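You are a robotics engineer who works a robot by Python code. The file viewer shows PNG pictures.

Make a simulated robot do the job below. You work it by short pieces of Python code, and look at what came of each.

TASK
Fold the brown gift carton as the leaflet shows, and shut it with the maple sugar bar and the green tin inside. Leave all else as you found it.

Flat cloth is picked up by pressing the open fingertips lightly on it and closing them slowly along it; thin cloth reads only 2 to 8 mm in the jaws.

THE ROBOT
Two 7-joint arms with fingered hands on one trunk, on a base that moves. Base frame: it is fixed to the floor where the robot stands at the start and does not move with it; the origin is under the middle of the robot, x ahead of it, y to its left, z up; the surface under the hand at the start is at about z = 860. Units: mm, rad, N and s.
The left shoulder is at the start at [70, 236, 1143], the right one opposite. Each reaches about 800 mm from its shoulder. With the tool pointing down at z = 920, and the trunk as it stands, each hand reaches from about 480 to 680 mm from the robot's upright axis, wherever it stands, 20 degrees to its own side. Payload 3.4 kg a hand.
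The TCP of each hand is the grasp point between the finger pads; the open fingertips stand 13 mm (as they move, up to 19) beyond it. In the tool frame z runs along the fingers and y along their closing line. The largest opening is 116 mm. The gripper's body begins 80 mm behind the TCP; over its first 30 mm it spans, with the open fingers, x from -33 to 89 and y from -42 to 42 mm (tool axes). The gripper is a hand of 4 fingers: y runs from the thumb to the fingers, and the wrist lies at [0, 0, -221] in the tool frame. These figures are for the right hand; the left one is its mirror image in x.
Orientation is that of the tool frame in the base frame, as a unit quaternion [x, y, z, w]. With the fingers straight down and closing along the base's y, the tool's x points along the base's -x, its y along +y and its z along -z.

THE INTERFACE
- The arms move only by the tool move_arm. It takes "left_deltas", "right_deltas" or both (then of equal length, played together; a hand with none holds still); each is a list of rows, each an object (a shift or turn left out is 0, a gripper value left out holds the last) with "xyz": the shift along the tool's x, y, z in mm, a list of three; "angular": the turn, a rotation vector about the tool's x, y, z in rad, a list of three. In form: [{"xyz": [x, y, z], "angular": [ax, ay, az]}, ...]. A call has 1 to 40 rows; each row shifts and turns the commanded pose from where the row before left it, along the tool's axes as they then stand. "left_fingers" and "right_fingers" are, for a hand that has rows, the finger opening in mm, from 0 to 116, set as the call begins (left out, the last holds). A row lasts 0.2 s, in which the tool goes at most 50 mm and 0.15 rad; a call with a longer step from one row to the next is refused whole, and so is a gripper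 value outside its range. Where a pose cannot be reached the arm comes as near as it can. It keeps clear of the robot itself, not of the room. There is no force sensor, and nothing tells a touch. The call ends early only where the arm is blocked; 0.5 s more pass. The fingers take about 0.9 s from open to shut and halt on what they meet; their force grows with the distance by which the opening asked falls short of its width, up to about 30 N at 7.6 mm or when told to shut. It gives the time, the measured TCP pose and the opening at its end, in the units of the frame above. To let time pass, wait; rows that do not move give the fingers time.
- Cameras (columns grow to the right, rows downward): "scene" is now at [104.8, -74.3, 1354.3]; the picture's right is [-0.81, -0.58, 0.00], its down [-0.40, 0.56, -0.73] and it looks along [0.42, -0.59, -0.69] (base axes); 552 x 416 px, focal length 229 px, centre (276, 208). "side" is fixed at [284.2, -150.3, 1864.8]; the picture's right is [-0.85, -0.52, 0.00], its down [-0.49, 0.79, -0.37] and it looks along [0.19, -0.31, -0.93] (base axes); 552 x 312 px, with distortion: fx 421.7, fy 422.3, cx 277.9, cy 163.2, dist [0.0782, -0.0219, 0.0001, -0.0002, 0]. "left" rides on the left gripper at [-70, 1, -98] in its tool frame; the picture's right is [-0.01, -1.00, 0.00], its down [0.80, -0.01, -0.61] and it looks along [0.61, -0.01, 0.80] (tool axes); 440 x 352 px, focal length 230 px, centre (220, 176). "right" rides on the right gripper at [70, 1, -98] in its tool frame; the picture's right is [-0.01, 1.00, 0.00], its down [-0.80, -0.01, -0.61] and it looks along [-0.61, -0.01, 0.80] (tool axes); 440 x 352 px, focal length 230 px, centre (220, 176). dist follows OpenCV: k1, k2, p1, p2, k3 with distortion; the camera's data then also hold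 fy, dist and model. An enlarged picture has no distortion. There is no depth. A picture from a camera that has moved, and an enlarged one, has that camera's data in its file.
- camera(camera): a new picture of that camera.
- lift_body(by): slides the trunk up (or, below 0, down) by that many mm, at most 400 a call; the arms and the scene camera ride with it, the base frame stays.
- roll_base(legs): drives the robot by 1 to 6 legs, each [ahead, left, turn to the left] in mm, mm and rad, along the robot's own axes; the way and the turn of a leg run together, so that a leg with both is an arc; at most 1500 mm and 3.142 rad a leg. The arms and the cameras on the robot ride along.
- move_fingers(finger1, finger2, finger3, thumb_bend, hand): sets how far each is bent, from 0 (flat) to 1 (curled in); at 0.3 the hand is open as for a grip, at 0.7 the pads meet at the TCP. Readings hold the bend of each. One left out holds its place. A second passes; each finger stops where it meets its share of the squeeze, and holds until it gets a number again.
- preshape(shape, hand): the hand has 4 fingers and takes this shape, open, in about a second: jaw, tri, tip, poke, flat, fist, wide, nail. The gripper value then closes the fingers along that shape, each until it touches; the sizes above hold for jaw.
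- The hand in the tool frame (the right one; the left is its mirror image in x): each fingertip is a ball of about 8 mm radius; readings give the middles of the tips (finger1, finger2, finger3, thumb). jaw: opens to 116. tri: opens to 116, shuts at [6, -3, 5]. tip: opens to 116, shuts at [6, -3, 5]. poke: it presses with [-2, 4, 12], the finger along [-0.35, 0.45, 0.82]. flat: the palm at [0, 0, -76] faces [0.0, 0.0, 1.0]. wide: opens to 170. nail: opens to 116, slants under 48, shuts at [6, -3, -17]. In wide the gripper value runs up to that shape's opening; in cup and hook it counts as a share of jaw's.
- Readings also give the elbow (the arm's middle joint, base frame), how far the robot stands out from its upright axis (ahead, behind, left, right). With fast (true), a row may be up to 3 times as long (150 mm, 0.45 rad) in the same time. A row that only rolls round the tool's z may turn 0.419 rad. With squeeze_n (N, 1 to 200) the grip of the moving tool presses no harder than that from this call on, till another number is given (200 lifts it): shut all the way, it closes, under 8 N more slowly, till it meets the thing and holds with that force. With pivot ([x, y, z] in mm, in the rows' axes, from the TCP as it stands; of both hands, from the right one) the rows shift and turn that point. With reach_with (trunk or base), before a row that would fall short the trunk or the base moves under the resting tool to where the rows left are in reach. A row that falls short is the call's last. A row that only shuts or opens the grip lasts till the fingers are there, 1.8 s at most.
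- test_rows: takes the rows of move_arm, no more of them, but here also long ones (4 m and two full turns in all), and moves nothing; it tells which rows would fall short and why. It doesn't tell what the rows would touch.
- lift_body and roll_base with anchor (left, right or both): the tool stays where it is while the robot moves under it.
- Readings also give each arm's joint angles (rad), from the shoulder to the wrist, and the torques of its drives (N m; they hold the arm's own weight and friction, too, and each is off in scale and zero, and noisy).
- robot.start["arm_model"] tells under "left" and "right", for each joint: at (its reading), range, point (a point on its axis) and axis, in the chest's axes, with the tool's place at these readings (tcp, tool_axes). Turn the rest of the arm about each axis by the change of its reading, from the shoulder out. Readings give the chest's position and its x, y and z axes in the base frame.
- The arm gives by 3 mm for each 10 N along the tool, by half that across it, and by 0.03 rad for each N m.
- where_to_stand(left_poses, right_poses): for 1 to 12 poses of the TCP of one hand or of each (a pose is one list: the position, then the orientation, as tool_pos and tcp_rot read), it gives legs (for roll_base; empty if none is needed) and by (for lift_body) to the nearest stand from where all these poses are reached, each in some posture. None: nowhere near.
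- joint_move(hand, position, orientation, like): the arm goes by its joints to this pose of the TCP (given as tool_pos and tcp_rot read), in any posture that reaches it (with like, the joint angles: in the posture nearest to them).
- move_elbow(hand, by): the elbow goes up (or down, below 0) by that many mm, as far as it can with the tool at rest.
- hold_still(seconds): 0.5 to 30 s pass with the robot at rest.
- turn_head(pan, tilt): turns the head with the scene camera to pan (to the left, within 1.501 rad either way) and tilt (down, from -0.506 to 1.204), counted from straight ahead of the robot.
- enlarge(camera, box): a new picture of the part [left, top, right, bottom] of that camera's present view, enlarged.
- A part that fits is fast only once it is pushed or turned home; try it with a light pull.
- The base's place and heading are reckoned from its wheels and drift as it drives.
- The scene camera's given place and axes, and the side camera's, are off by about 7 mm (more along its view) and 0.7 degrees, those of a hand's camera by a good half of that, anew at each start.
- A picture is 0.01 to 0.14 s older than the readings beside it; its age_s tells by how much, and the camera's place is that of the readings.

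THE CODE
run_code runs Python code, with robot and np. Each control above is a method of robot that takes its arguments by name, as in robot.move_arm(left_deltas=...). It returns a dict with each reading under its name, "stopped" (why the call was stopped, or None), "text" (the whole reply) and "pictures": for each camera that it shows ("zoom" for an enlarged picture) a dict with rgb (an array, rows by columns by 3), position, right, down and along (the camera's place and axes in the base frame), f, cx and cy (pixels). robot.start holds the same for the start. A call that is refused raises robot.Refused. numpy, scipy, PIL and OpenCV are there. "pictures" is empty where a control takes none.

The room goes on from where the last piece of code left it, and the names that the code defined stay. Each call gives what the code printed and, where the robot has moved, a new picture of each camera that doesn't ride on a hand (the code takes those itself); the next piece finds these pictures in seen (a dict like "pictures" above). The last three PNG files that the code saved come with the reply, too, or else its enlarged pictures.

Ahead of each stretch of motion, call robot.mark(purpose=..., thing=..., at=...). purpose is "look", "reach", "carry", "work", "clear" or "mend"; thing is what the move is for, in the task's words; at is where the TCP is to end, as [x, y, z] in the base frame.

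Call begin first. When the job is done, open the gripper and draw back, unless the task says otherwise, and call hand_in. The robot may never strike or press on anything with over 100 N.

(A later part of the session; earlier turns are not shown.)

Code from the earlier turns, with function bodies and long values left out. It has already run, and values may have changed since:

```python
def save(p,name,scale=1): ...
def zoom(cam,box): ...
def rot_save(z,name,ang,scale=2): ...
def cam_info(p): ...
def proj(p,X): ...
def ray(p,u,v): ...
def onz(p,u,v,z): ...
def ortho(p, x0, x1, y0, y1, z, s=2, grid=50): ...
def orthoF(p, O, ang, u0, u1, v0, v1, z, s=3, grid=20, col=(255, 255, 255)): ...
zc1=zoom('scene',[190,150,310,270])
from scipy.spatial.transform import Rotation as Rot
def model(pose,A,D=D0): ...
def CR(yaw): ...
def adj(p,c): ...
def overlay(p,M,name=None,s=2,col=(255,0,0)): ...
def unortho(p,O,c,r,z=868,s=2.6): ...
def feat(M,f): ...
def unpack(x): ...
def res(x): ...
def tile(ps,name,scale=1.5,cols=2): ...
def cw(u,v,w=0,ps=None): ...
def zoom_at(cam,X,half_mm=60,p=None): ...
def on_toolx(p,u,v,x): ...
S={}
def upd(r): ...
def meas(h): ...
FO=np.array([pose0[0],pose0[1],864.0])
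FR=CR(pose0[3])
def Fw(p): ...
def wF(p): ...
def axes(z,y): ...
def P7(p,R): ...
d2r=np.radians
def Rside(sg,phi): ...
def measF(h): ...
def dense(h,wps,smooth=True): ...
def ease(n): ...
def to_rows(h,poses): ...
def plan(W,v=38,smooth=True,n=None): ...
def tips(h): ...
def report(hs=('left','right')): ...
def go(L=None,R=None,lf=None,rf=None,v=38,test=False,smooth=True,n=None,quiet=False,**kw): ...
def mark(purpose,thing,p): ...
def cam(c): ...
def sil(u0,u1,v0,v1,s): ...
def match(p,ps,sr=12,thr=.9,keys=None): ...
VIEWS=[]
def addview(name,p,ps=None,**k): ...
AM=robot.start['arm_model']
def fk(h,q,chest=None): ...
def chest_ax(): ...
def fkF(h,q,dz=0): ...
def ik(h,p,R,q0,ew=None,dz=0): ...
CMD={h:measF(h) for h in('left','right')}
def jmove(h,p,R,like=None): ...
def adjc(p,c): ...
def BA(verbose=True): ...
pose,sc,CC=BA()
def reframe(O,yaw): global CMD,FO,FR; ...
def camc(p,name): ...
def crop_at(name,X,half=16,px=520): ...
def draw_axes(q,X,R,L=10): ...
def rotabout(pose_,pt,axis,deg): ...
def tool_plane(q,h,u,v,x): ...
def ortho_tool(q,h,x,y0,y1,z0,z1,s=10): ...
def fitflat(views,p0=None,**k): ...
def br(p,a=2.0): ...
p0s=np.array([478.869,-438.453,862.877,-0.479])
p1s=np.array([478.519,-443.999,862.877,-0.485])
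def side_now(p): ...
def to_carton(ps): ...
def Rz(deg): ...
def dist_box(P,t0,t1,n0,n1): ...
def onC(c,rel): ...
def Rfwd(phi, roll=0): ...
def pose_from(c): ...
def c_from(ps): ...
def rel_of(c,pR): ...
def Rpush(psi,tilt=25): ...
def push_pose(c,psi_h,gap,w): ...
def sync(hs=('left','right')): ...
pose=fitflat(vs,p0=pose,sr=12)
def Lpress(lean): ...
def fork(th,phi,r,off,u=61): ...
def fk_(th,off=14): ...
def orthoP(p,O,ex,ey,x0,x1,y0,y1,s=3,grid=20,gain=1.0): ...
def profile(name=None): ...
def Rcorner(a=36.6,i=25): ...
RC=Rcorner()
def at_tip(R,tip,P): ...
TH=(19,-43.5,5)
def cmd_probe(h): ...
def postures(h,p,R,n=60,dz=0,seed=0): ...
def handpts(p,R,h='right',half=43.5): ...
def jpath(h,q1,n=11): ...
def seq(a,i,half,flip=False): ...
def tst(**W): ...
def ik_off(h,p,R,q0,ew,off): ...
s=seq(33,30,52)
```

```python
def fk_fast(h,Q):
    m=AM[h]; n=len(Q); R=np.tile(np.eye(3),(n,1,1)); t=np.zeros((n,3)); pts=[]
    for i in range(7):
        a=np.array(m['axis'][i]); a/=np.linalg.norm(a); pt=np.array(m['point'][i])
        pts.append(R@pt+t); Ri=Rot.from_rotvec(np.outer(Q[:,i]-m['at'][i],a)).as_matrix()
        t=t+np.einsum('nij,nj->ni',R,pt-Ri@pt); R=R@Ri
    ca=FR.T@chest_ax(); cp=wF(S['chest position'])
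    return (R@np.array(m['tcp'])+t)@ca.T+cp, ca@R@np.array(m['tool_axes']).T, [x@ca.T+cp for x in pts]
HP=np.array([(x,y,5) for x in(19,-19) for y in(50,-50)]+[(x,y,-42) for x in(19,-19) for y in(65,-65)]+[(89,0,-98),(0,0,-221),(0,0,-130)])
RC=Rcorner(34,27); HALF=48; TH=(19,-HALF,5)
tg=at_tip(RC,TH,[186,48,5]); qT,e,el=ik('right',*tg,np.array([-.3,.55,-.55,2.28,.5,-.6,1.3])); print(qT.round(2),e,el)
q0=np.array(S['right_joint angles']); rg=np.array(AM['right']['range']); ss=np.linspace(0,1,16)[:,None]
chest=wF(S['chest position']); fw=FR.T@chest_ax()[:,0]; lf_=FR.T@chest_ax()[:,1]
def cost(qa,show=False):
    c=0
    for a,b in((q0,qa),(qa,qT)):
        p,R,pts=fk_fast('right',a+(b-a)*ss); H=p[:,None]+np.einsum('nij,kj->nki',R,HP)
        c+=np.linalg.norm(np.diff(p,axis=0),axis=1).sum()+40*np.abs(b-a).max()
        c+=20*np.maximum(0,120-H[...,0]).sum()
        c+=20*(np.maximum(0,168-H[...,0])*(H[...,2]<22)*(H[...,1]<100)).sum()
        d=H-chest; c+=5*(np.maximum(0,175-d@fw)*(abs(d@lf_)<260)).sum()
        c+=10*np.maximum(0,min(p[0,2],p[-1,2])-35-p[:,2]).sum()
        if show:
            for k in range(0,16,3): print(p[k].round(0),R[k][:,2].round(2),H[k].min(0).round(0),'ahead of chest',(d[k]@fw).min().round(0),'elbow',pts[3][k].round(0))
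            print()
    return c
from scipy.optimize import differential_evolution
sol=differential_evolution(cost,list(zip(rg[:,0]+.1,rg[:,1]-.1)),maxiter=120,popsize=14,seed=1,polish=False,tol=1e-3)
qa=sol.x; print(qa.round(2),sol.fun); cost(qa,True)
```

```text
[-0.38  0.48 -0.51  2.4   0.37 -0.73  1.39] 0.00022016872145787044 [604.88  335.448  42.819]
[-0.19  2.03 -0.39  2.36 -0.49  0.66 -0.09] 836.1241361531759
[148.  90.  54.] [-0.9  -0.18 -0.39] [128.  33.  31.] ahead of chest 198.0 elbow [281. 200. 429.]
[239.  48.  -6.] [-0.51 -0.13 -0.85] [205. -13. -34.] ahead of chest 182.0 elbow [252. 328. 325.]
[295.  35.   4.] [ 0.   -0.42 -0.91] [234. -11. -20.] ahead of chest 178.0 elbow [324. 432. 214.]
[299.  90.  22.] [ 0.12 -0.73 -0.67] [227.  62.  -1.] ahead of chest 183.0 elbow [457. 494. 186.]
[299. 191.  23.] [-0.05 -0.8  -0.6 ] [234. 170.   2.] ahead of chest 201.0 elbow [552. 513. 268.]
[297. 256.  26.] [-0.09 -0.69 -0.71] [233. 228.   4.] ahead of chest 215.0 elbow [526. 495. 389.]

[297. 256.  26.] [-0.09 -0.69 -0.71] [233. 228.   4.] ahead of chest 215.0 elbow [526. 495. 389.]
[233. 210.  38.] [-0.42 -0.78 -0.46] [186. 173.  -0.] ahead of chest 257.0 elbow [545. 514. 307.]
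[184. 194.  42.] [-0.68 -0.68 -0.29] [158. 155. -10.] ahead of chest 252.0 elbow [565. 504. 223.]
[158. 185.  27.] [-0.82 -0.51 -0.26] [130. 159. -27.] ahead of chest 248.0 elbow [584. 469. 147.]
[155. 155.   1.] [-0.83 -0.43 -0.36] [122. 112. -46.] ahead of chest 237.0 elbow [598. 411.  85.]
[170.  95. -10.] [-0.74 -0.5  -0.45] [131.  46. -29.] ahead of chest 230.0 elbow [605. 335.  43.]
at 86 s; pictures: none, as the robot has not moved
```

```python
pa,Ra,_=fkF('right',qa)
mark('mend','brown gift carton',tg[0])
jmove('right',pa,Ra,qa)
q_now=np.array(S['right_joint angles'])
if np.abs(q_now-qa).max()<.35:
    jmove('right',*tg,qT)
    sq=[at_tip(RC,TH,P) for P in([174,46,-20],[140,46,-20],[133,46,15],[116,46,50],[116,-3,52],[93,-3,54])]
    print(tst(R=sq))
```

```text
t 90.3
right pos [296.7 255.8  26.1] err [-0.5  0.2 -0.3] rot [-0.21  0.02 -0.01] w 71.4 bend [0.45, 0.46, 0.46, 0.45] elbow [528. 498. 385.]
   tips [[344.0, 254.8, 14.3], [332.6, 229.4, 40.6], [249.2, 250.2, 30.7], [258.7, 275.3, 3.8]]
   q [-0.182, 2.019, -0.396, 2.365, -0.51, 0.658, -0.072] tau [4.87, 6.17, 3.51, -0.13, 0.26, 0.15, -0.08]
t 93.1
right pos [170.2  94.7  -8.5] err [ 0.2 -0.4  1.2] rot [ 0.15  0.16 -0.26] w 71.8 bend [0.45, 0.46, 0.46, 0.45] elbow [609. 328.  42.]
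   tips [[135.4, 124.4, 6.7], [150.1, 132.4, -27.7], [198.1, 60.5, -27.3], [183.1, 50.7, 6.2]]
   q [-0.398, 0.445, -0.51, 2.402, 0.358, -0.744, 1.356] tau [1.63, 0.88, 0.39, 5.91, 0.02, 0.71, -0.05]
every row is in reach
at 93 s; pictures: scene, side
```

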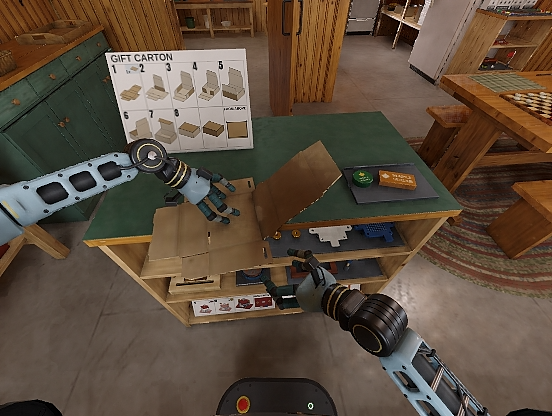

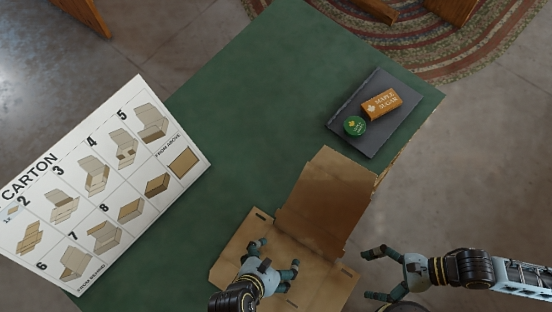

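```python
sq=[at_tip(RC,TH,P) for P in([176,46,-19],[142,46,-19],[134,46,14],[118,44,47],[116,22,52],[116,-3,52])]
mark('work','brown gift carton',sq[-1][0])
go(R=sq,rf=80,v=22)
report(['left'])
a1,b1=profile()
tile([cam('right'),zoom_at('scene',Fw([70,40,40]),90),cam('left'),zoom_at('right',Fw([95,67,35]),40)],'a.png',1.5)
```

```text
t 96.2 12 rows
right pos [101.3  44.1  38.4] err [1.3 0.  1.1] rot [ 0.18  0.28 -0.18] w 78.7 bend [0.41, 0.43, 0.43, 0.45] elbow [516. 278.  11.]
   tips [[63.0, 79.3, 53.0], [77.5, 86.4, 19.3], [131.5, 6.2, 18.6], [117.9, -2.4, 53.3]]
   q [-0.068, 0.183, -0.648, 2.264, 0.239, -1.0, 1.45] tau [3.99, -3.2, -0.76, 6.06, 0.25, 1.03, 0.05]
left pos [-33.   -0.2  28.3] err [-1.   2.8  6.3] rot [0.41 0.18 0.12] w 73.1 bend [0.45, 0.46, 0.46, 0.44] elbow [ 169. -365.  235.]
   tips [[10.5, -11.3, 12.5], [11.8, 18.1, 36.1], [-75.8, 17.3, 36.2], [-77.3, -11.7, 12.2]]
   q [1.304, 0.93, -1.47, 1.621, -1.272, 0.949, 0.766] tau [5.2, 0.96, 3.8, -0.29, -0.17, 0.49, 0.06]
at 96 s; pictures: scene, side, a.png
```

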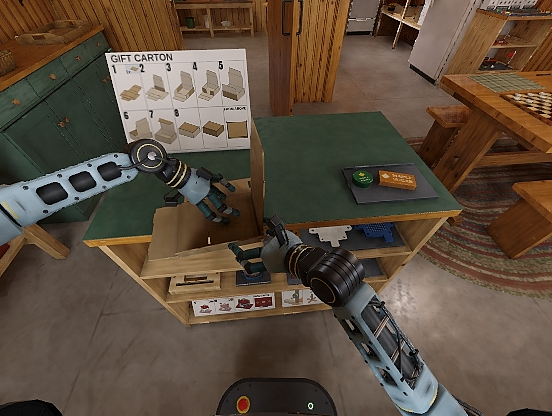

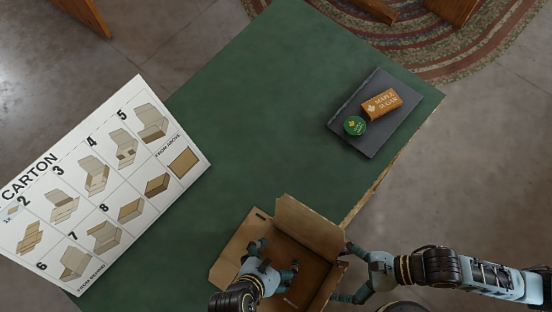

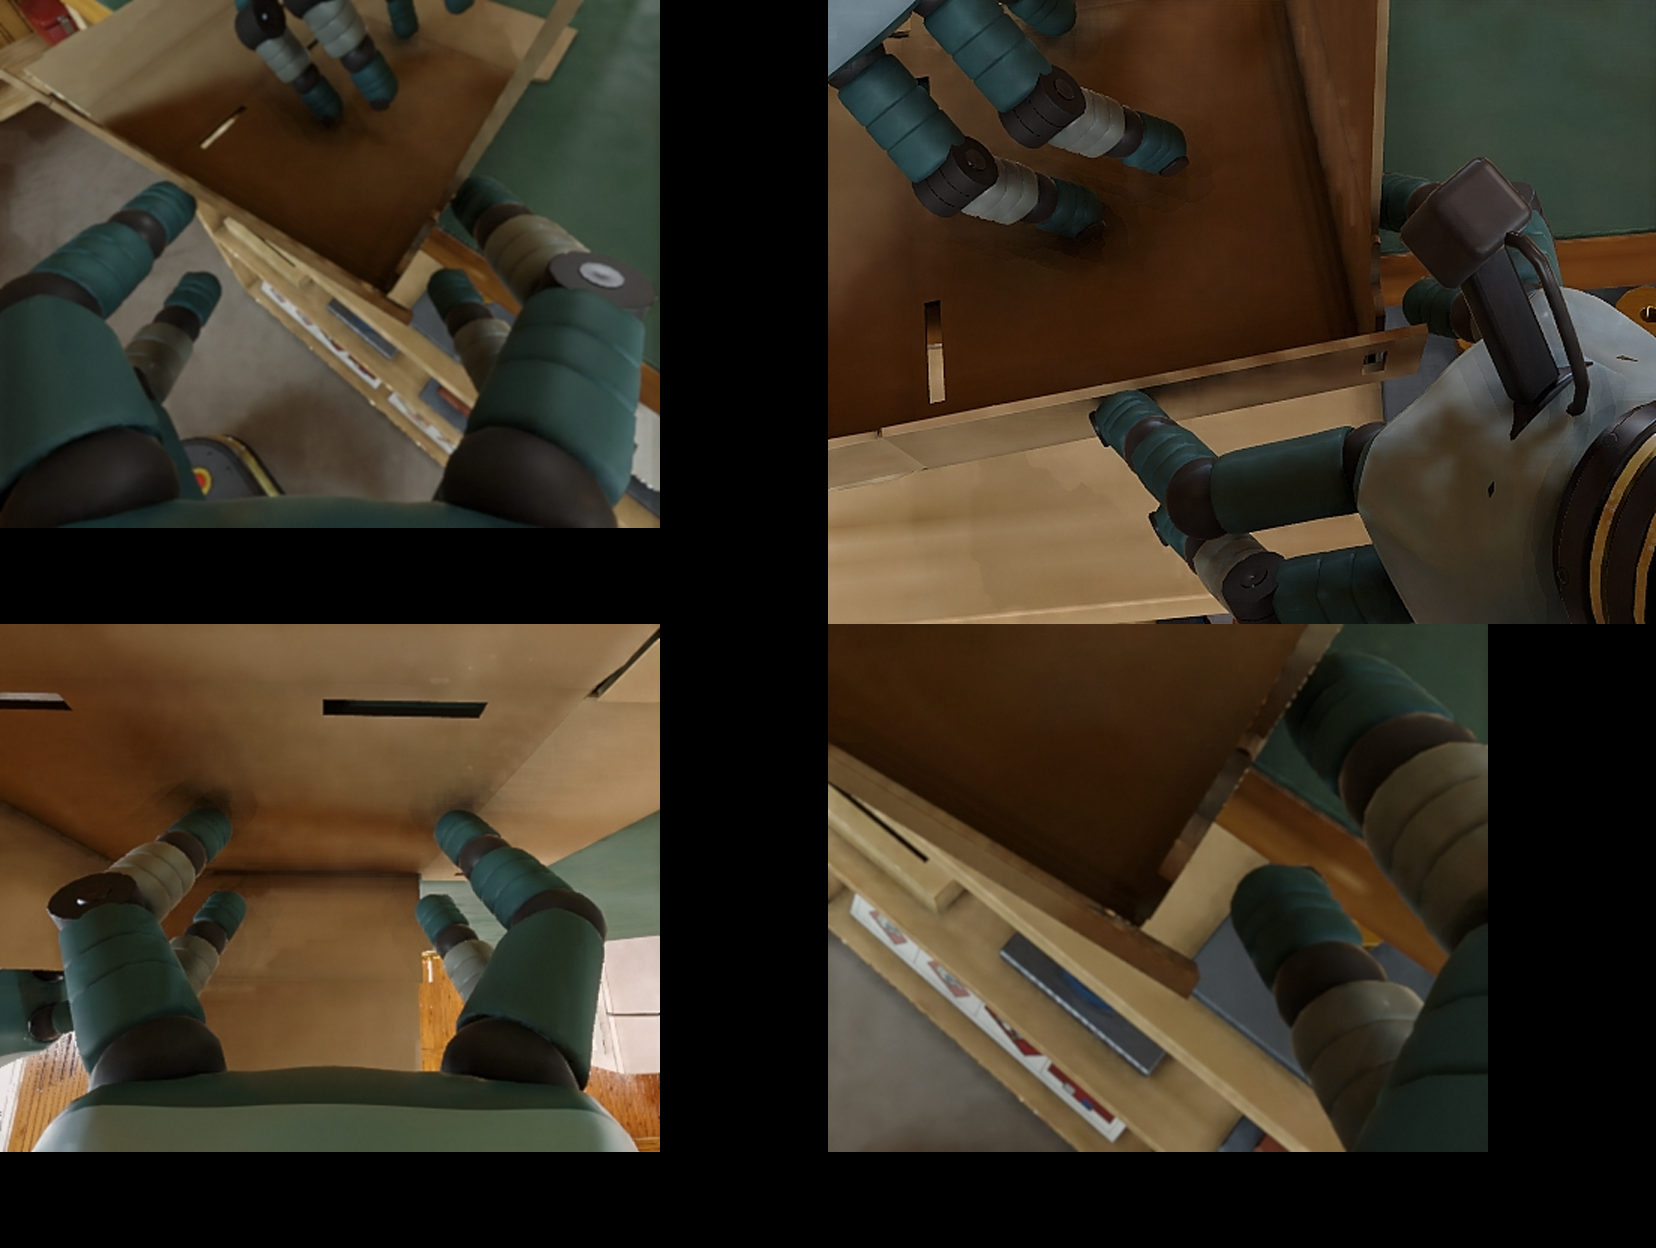

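```python
go(R=[at_tip(RC,TH,[105,-6,52])],v=6)
tile([br(zoom_at('scene',Fw([92,67,38]),25),1.8),br(zoom_at('right',Fw([92,67,40]),22),1.8),profile()[0][:600]],'a.png',1.5)
```

```text
t 97.4 2 rows
right pos [91.6 41.5 39.6] err [2.6 0.4 2.3] rot [ 0.07  0.3  -0.1 ] w 79.4 bend [0.43, 0.43, 0.43, 0.42] elbow [505. 273.  13.]
   tips [[54.6, 73.9, 54.7], [67.7, 83.7, 20.4], [121.8, 3.6, 19.9], [107.4, -4.9, 53.7]]
   q [-0.033, 0.161, -0.648, 2.224, 0.25, -1.0, 1.447] tau [5.57, -3.02, -0.19, 4.72, -0.02, 1.14, -0.03]
at 98 s; pictures: scene, side, a.png
```

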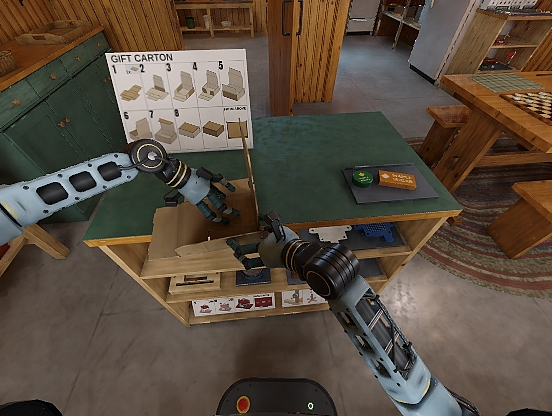

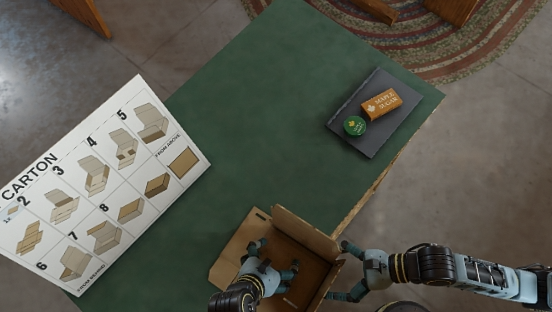

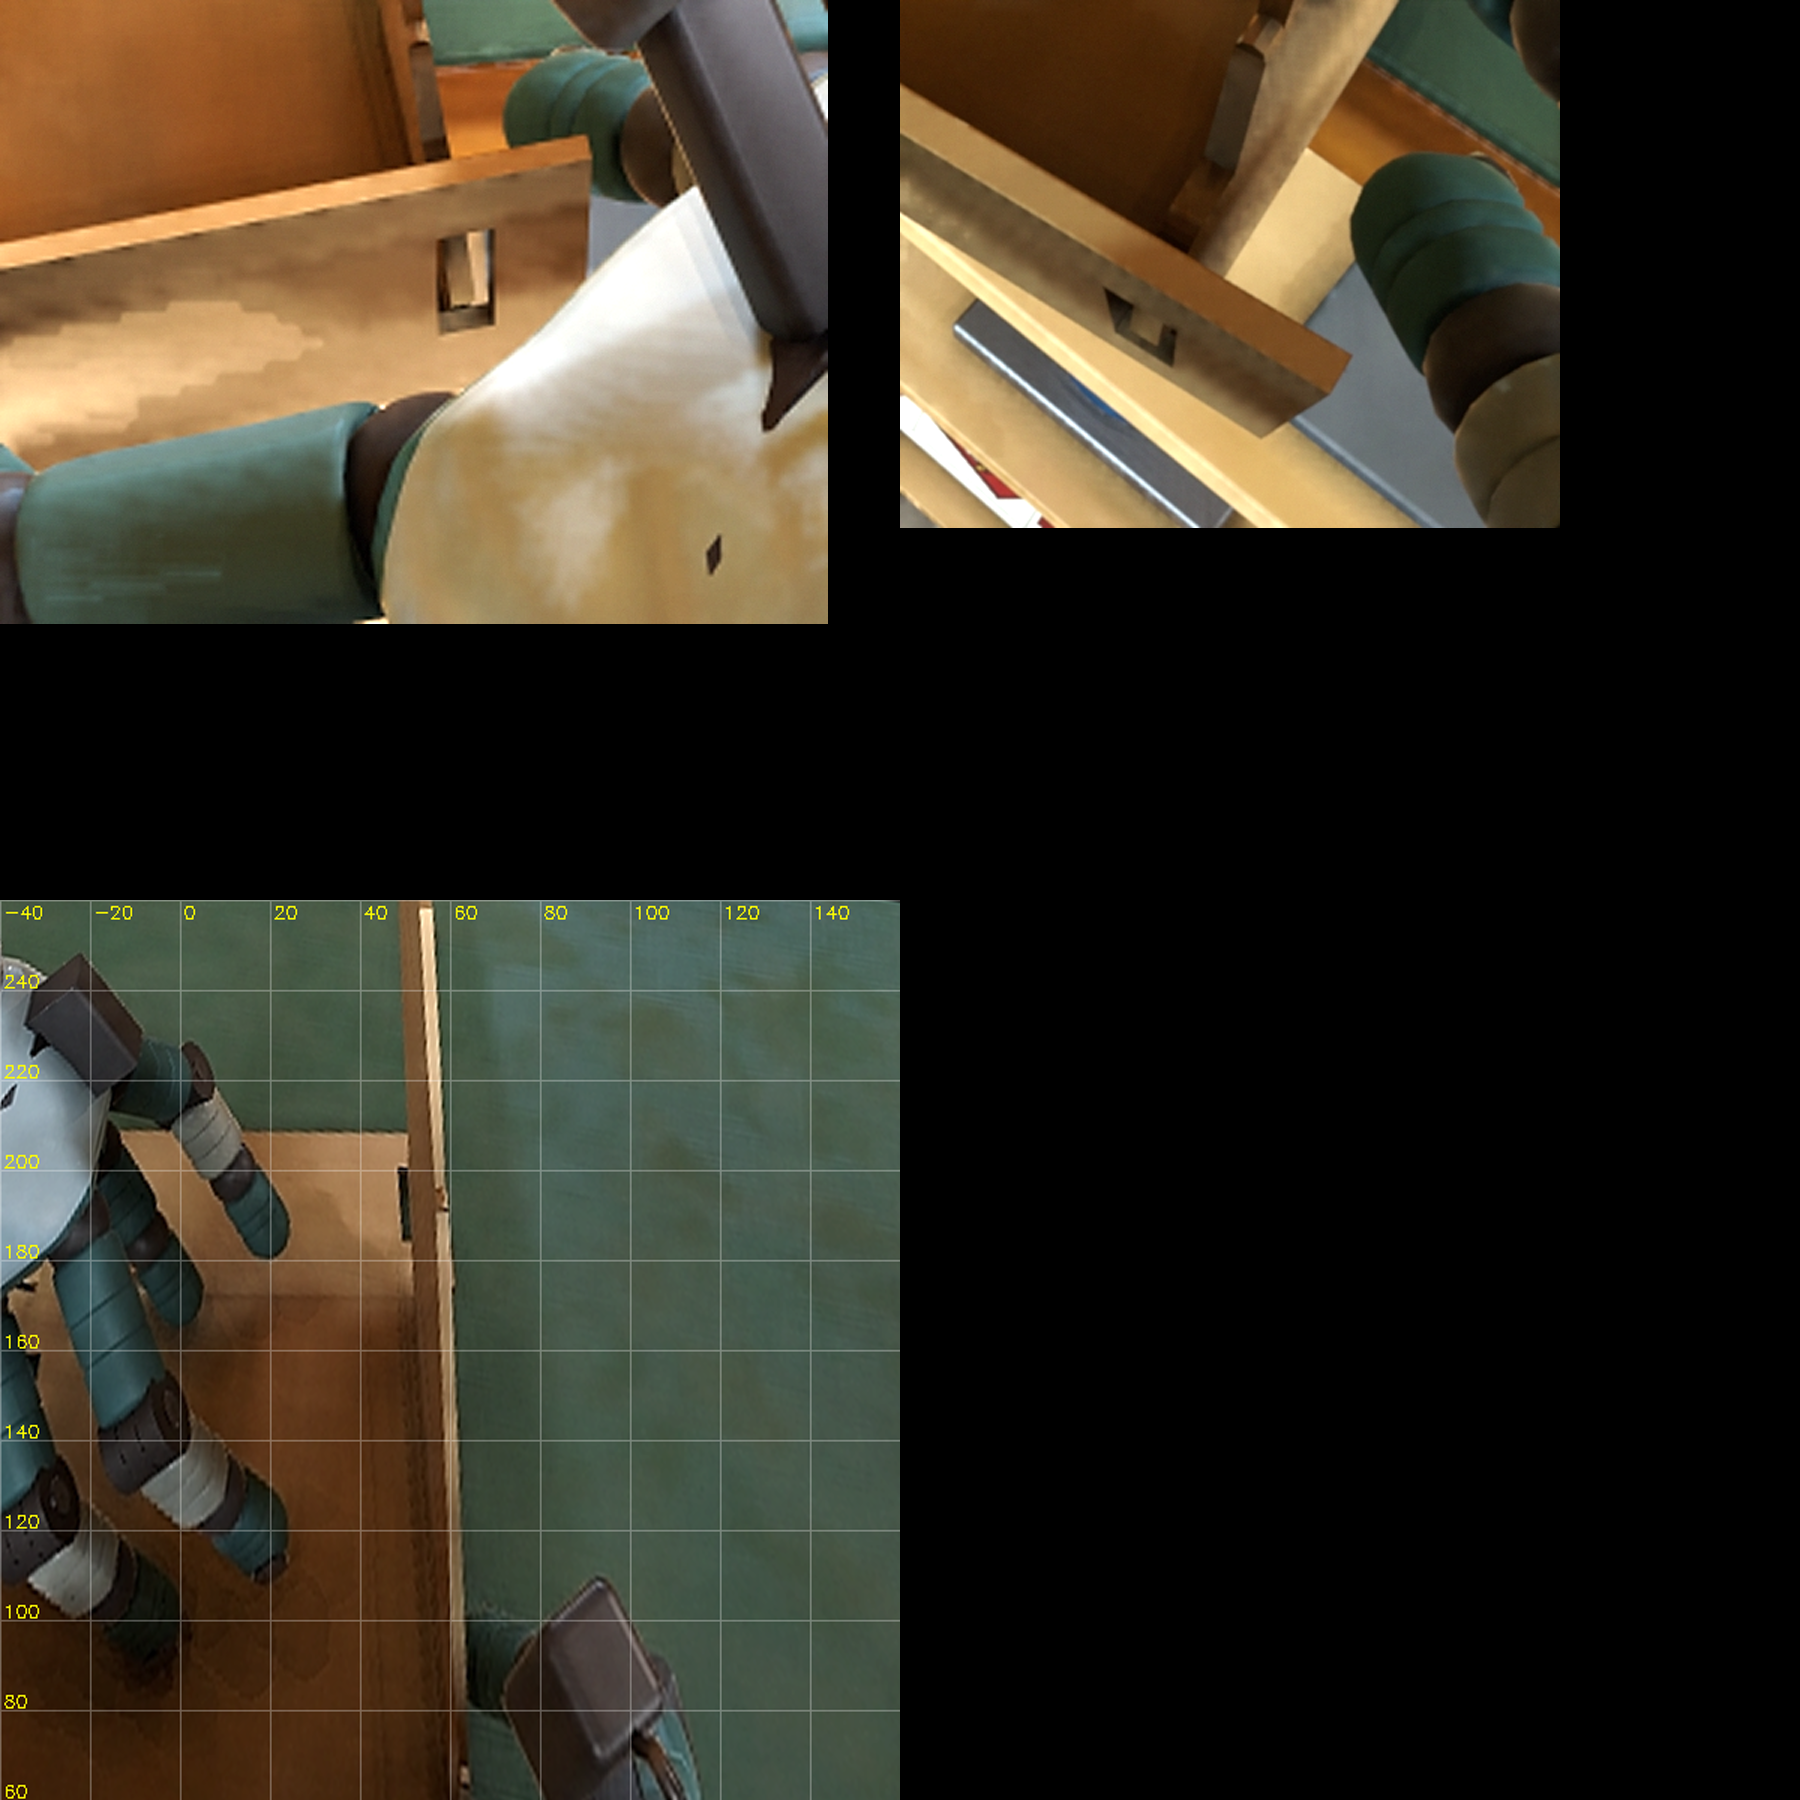

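```python
go(R=[at_tip(RC,TH,[103,-4.2,52]),at_tip(RC,TH,[93,-4.2,52])],v=4.5,smooth=False)
tile([br(zoom_at('scene',Fw([92,67,38]),25),1.8),br(zoom_at('right',Fw([92,67,40]),22),1.8)],'a.png',1.5)
```

```text
t 99.0 4 rows
right pos [79.8 41.5 39. ] err [ 2.8 -1.4  1.7] rot [ 0.03  0.23 -0.22] w 69.2 bend [0.46, 0.49, 0.5, 0.45] elbow [494. 274.  10.]
   tips [[45.6, 71.1, 54.6], [62.5, 75.4, 20.2], [104.5, 12.8, 19.9], [95.5, -3.6, 54.4]]
   q [0.002, 0.147, -0.637, 2.187, 0.271, -1.0, 1.438] tau [6.53, -3.03, 0.88, 4.99, -0.31, 1.34, -0.08]
at 99 s; pictures: scene, side, a.png
```

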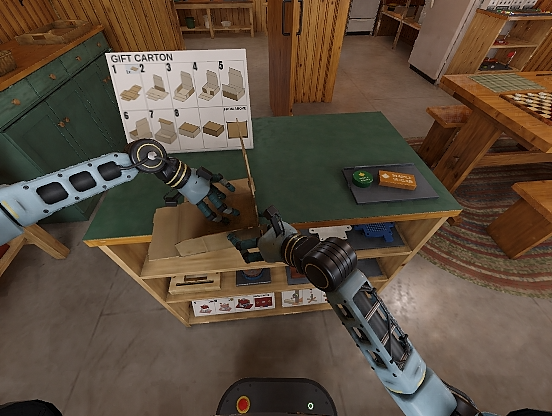

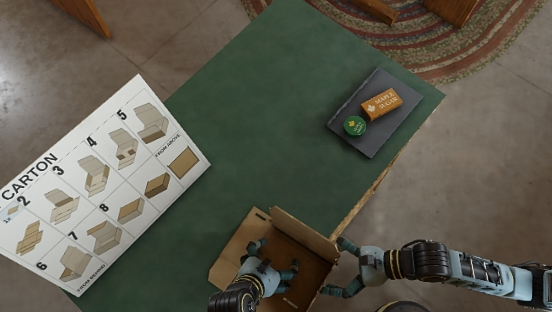

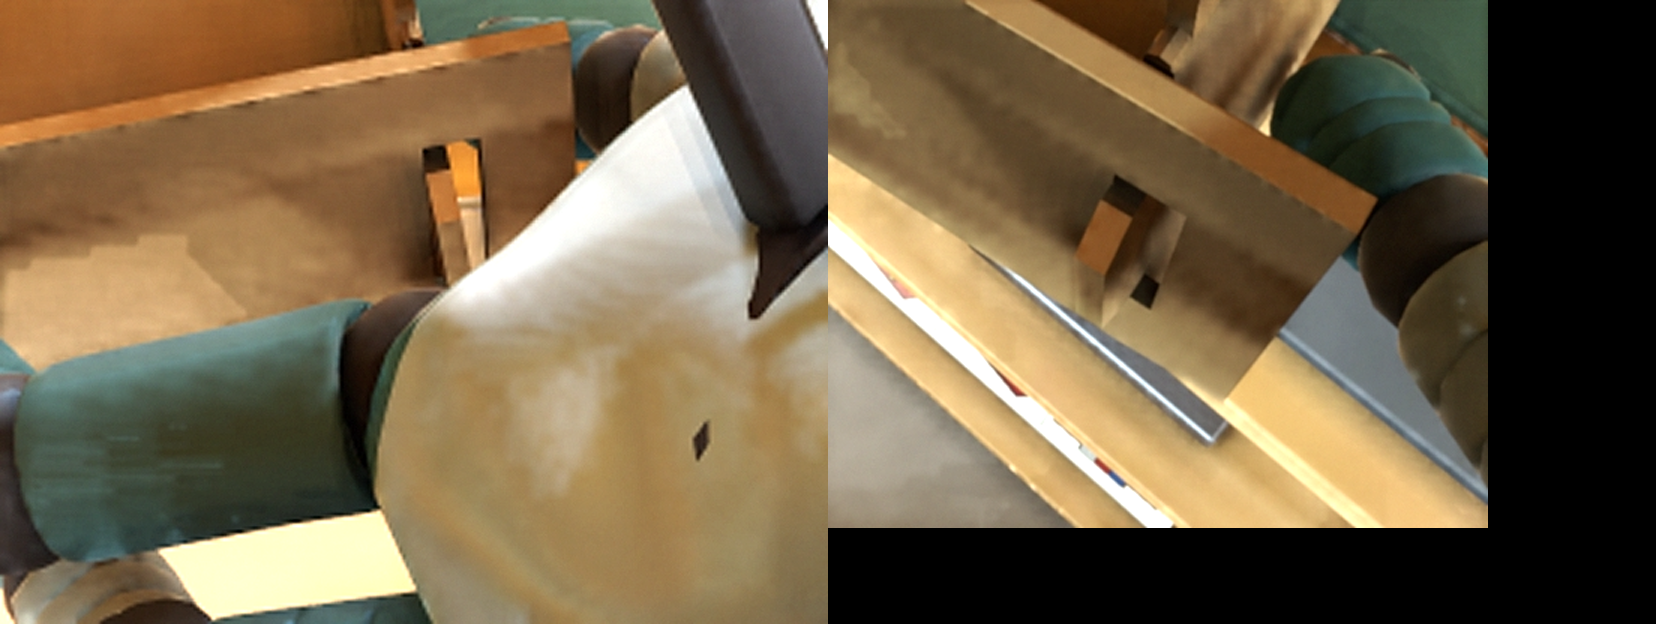

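```python
go(R=[at_tip(RC,TH,[89.5,-2,52])],v=3)
p_a=br(zoom_at('right',Fw([92,67,40]),22),1.8)
mark('clear','brown gift carton',at_tip(RC,TH,[135,20,60])[0])
go(R=[at_tip(RC,TH,[100,5,53]),at_tip(RC,TH,[135,22,62])],rf=96,v=14)
tile([p_a,br(zoom_at('right',Fw([92,67,40]),22),1.8),zoom_at('scene',Fw([40,20,60]),150),br(zoom_at('scene',Fw([92,67,38]),25),1.8)],'a.png',1.5)
```

```text
t 100.0 2 rows
right pos [75.2 43.1 39.6] err [ 1.7 -2.   2.3] rot [-0.    0.28  0.21] w 75.1 bend [0.45, 0.46, 0.47, 0.43] elbow [489. 274.  13.]
   tips [[39.7, 71.8, 55.1], [55.1, 80.6, 21.2], [102.1, 11.1, 20.4], [93.3, -4.7, 53.8]]
   q [0.016, 0.148, -0.63, 2.175, 0.293, -1.002, 1.429] tau [6.25, -1.9, 2.34, 4.46, -0.47, 1.3, 0.02]
t 102.0 6 rows
right pos [118.9  68.4  46.9] err [-0.1 -0.7 -0.4] rot [ 0.12  0.15 -0.11] w 96.7 bend [0.36, 0.37, 0.37, 0.37] elbow [534. 295.  14.]
   tips [[77.1, 109.6, 62.9], [91.9, 116.8, 28.0], [152.9, 24.4, 27.6], [139.9, 15.0, 60.5]]
   q [-0.122, 0.258, -0.585, 2.368, 0.304, -1.023, 1.438] tau [3.44, -0.64, 0.32, 5.38, 0.03, 0.89, -0.06]
at 102 s; pictures: scene, side, a.png
```

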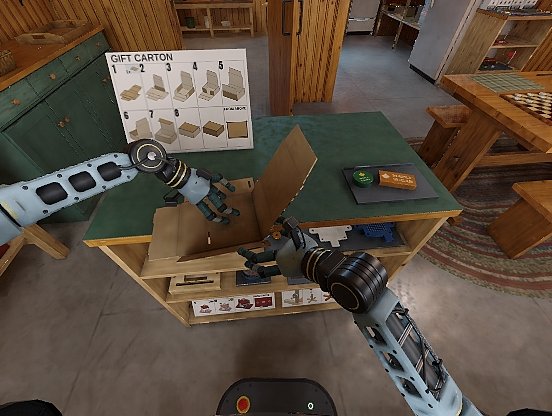

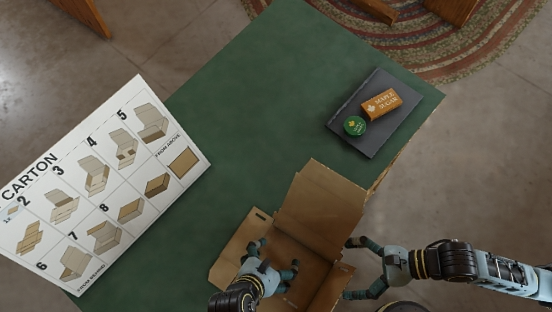

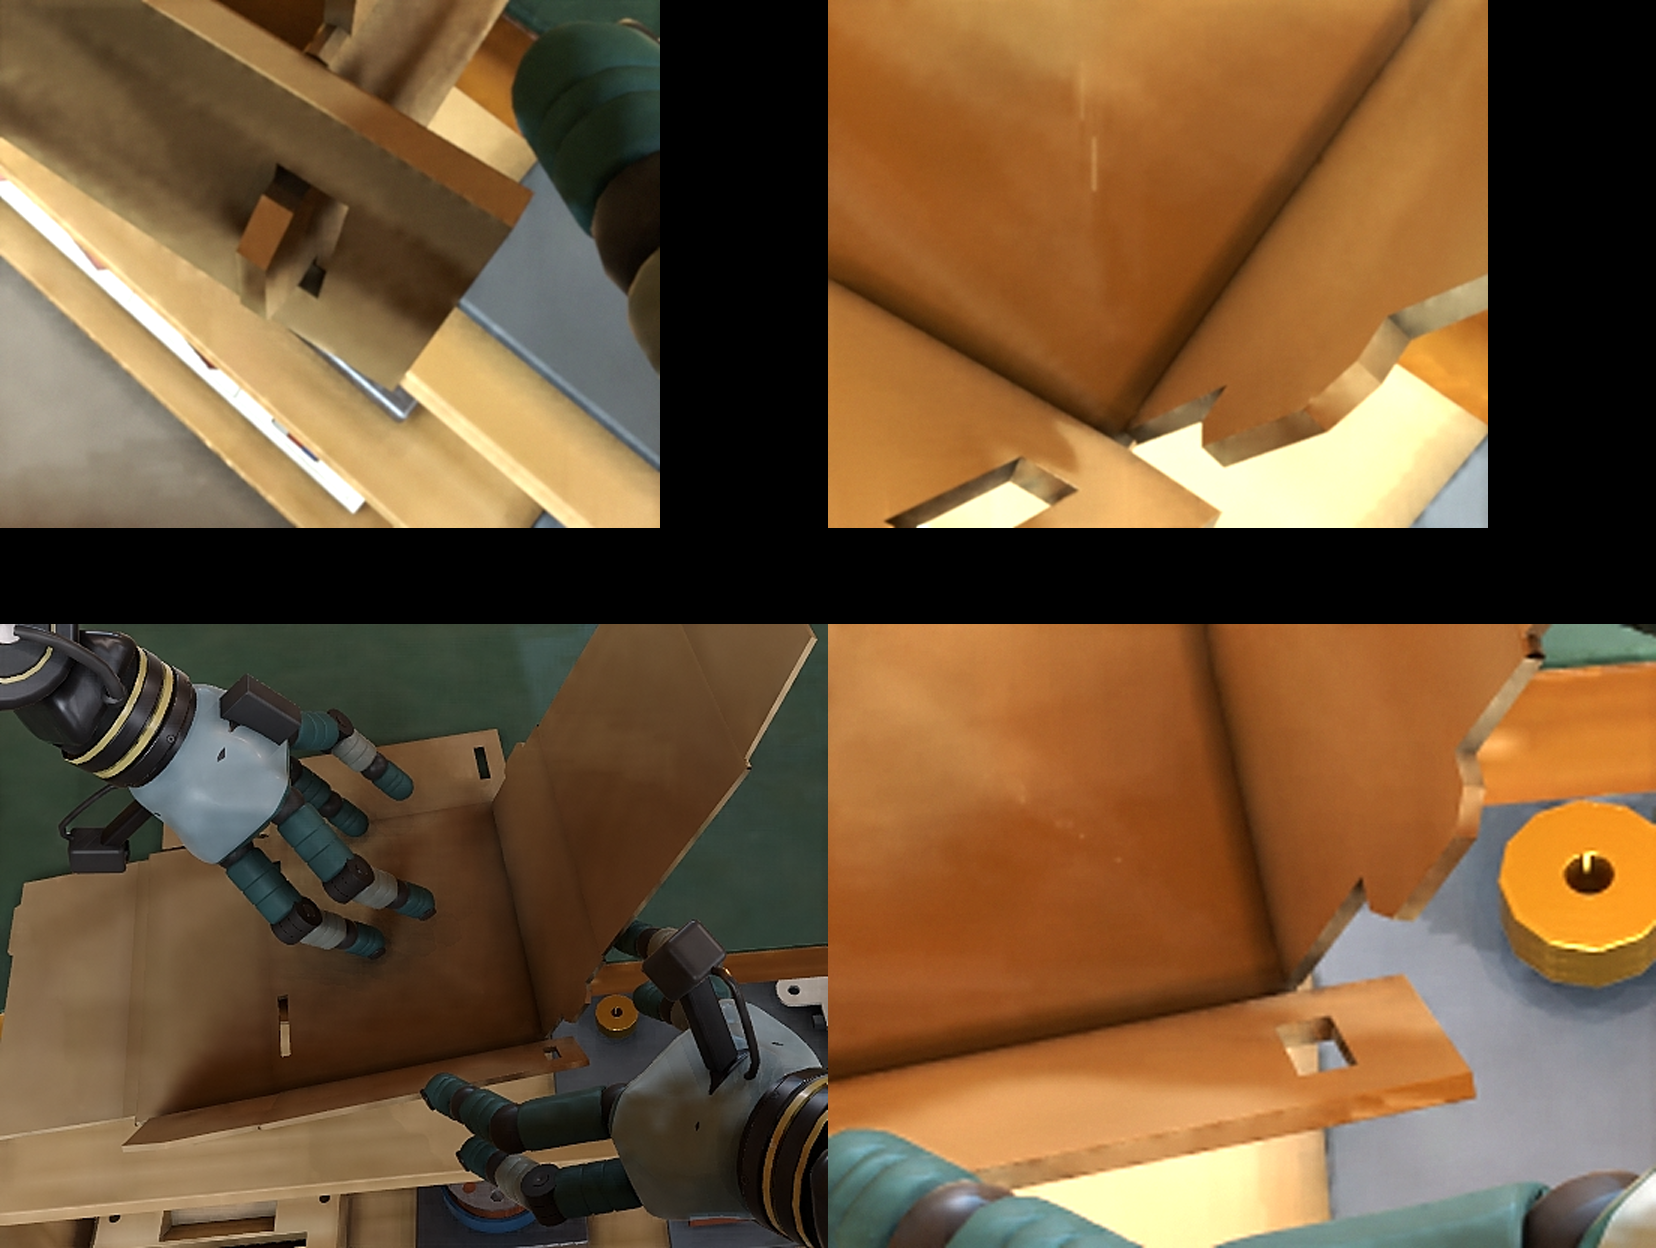

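```python
ps_=fitflat([('left',cam('left')),('scene',zoom('scene',[130,170,340,300]))],p0=pose,sr=6,keys=['fsL','fsR','slotL',('sL',2),('eL',1),('eL',2),('inner',1),('inner',10)])
zz=camc(zoom_at('right',Fw([88,85,28]),26),'right')
ims=[]
for th in(56,):
    t=d2r(th); ims.append(orthoP(zz,[0,66.8,2.3],[1,0,0],[0,np.cos(t),np.sin(t)],70,105,0,68,12,5,1.6))
q=adjc(VIEWS[2][1],CC['left']); 
ims.append(orthoF(q,p1s[:2],p1s[3],-105,-70,66.8,134.8,p1s[2],12,5))
ims.append(orthoF(adjc(zc1,CC['scene']),p0s[:2],p0s[3],-105,-70,66.8,134.8,p0s[2],12,5))
tile(ims,'a.png',1,3); report()
```

```text
n 5 med 0.28 at [-1.3 -0.8  2.3] yaw -0.47
left pos [-32.3  -2.2  27.9] err [-0.3  0.8  5.9] rot [0.45 0.18 0.37] w 73.4 bend [0.45, 0.46, 0.46, 0.44] elbow [ 171. -365.  240.]
   tips [[11.4, -13.1, 12.1], [12.4, 16.2, 35.7], [-75.1, 15.0, 35.9], [-76.4, -14.0, 11.8]]
   q [1.304, 0.93, -1.47, 1.623, -1.272, 0.948, 0.771] tau [4.64, -0.12, 3.27, -0.39, -0.08, 0.78, -0.07]
right pos [118.9  68.4  46.9] err [-0.1 -0.7 -0.4] rot [ 0.12  0.15 -0.11] w 96.7 bend [0.36, 0.37, 0.37, 0.37] elbow [534. 295.  14.]
   tips [[77.1, 109.6, 62.9], [91.9, 116.8, 28.0], [152.9, 24.4, 27.6], [139.9, 15.0, 60.5]]
   q [-0.122, 0.258, -0.585, 2.368, 0.304, -1.023, 1.438] tau [3.44, -0.64, 0.32, 5.38, 0.03, 0.89, -0.06]
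at 102 s; pictures: a.png
```

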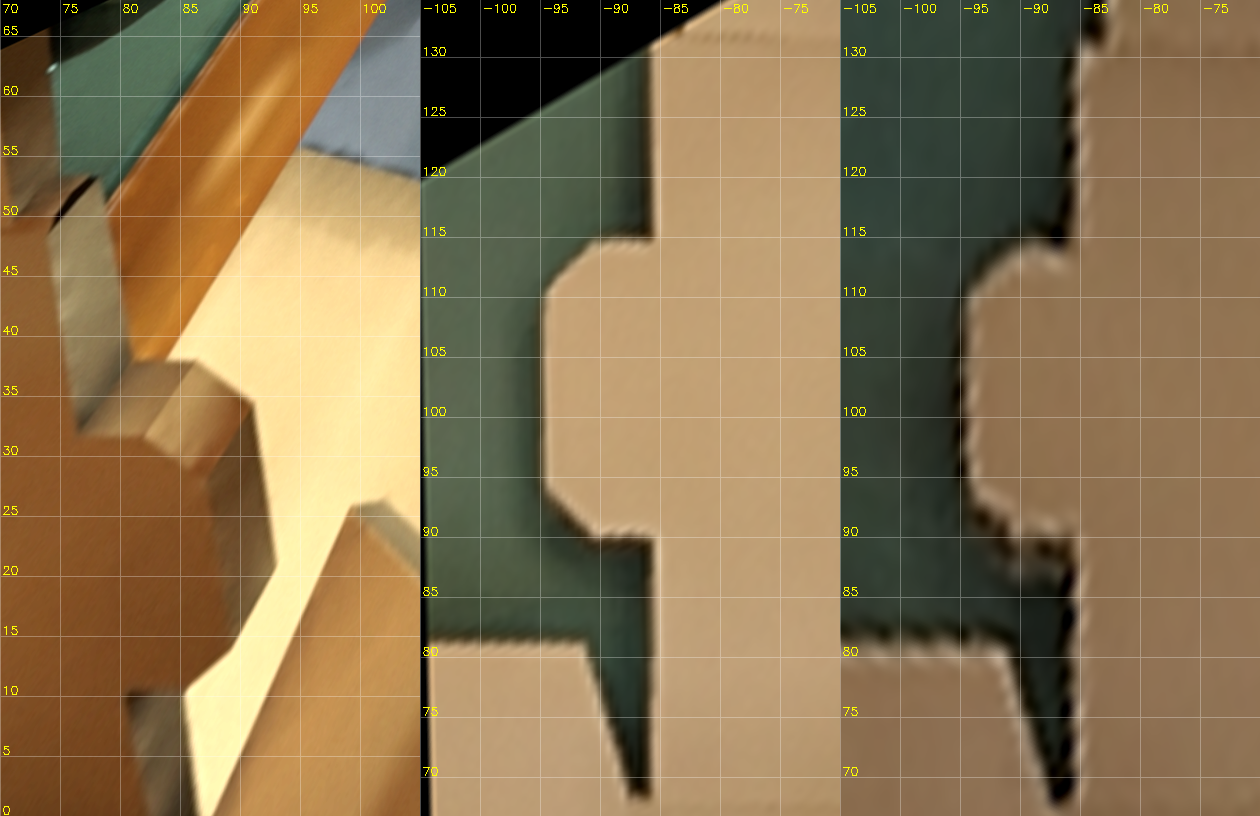

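```python
pose=ps_; reframe([pose[0],pose[1],FO[2]],pose[3])
mark('mend','brown gift carton',at_tip(RC,TH,[104,-3.5,52])[0])
r=upd(robot.move_fingers(hand='right',finger1=0.425,thumb_bend=0.425,finger2=0.36,finger3=0.36)); print(S['right_fingertips'],S['right_bend'])
go(R=[at_tip(RC,TH,P) for P in([120,14,54],[114,-2,52],[104,-3.5,52])],L=[(CMD['left'][0]+[0,0,-5],CMD['left'][1])],v=14)
tile([br(zoom_at('scene',Fw([92,67,38]),25),1.8),br(zoom_at('right',Fw([92,67,40]),22),1.8),profile()[0][:600]],'a.png',1,3)
```

```text
[[18.5, 56.8, 3.1], [-19.0, 57.3, 5.0], [-18.6, -57.2, 5.5], [17.3, -49.2, 5.2]] [0.36, 0.36, 0.36, 0.41]
t 105.5 6 rows
left pos [-31.2  -1.4  27.4] err [-0.5  1.1 10.4] rot [0.41 0.08 0.42] w 71.7 bend [0.45, 0.46, 0.46, 0.45] elbow [ 175. -361.  238.]
   tips [[13.0, -12.8, 12.7], [13.3, 17.4, 35.2], [-74.3, 15.5, 35.3], [-75.3, -14.3, 12.4]]
   q [1.302, 0.925, -1.47, 1.613, -1.271, 0.948, 0.766] tau [0.71, 0.17, -2.72, -1.09, -0.63, 1.67, -0.26]
right pos [88.2 43.8 38. ] err [0.2 0.2 0.7] rot [0.11 0.09 0.09] w 87.9 bend [0.38, 0.36, 0.36, 0.41] elbow [500. 278.  12.]
   tips [[46.9, 80.7, 52.6], [59.5, 93.7, 19.0], [123.1, -1.5, 18.8], [105.4, -3.9, 51.0]]
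   q [-0.028, 0.157, -0.644, 2.21, 0.25, -0.997, 1.447] tau [4.69, -2.97, -0.23, 5.87, 0.15, 0.85, -0.09]
at 106 s; pictures: scene, side, a.png
```

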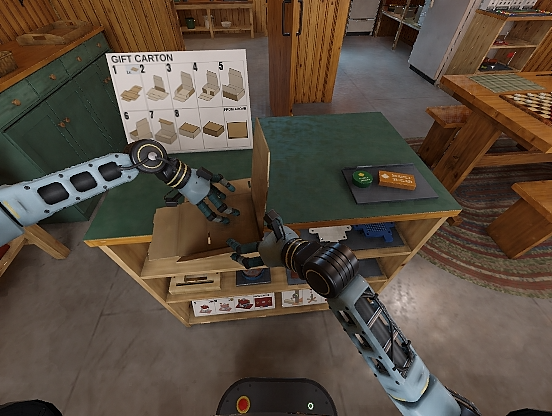

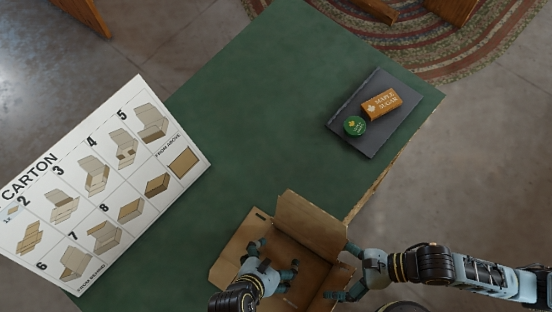

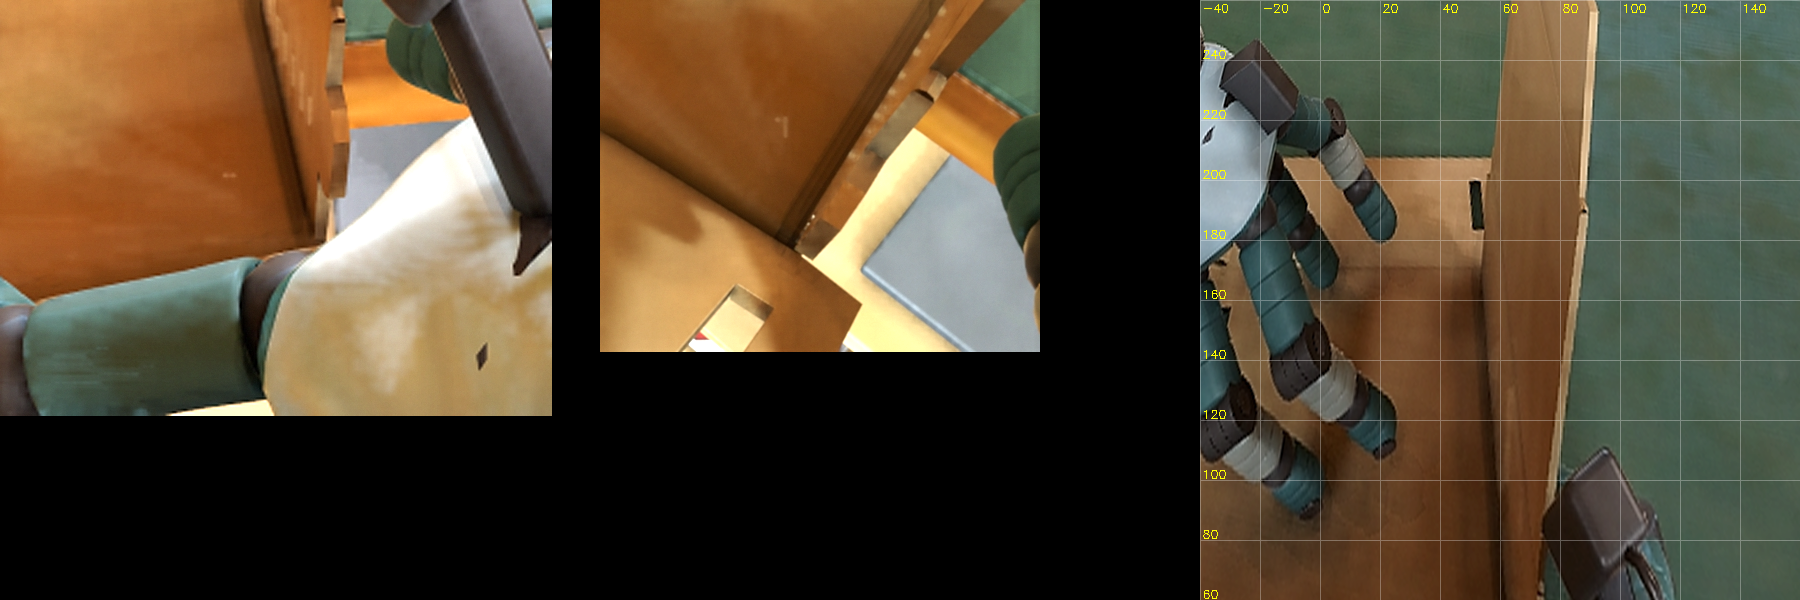

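```python
r=upd(robot.move_fingers(hand='right',thumb_bend=0.3)); print(S['right_fingertips'],S['right_bend'])
F1=np.array(S['right_fingertips'][0]); 
tile([cam('right'),zoom_at('scene',Fw([100,20,40]),90)],'b.png',1.5)
w_=[at_tip(RC,F1,P) for P in([66,81,58],[78,82,58],[78,84,36])]
go(R=w_,v=12)
tile([cam('right'),zoom_at('scene',Fw([100,20,40]),90)],'a.png',1.5)
```

```text
[[19.0, 53.7, 5.5], [-19.0, 57.3, 5.0], [-18.6, -57.2, 5.5], [17.9, -66.1, 4.8]] [0.38, 0.36, 0.36, 0.29]
t 108.5 7 rows
right pos [118.3  47.4  22.6] err [-0.9  0.3  1.1] rot [0.12 0.26 0.19] w 105.4 bend [0.38, 0.36, 0.36, 0.29] elbow [539. 290.  15.]
   tips [[77.0, 84.2, 37.3], [89.5, 97.2, 3.7], [153.3, 2.1, 3.3], [145.3, -14.3, 36.1]]
   q [-0.152, 0.222, -0.653, 2.283, 0.213, -0.93, 1.442] tau [2.86, -1.33, -1.03, 4.93, 0.21, 0.75, -0.09]
at 109 s; pictures: scene, side, b.png, a.png
```

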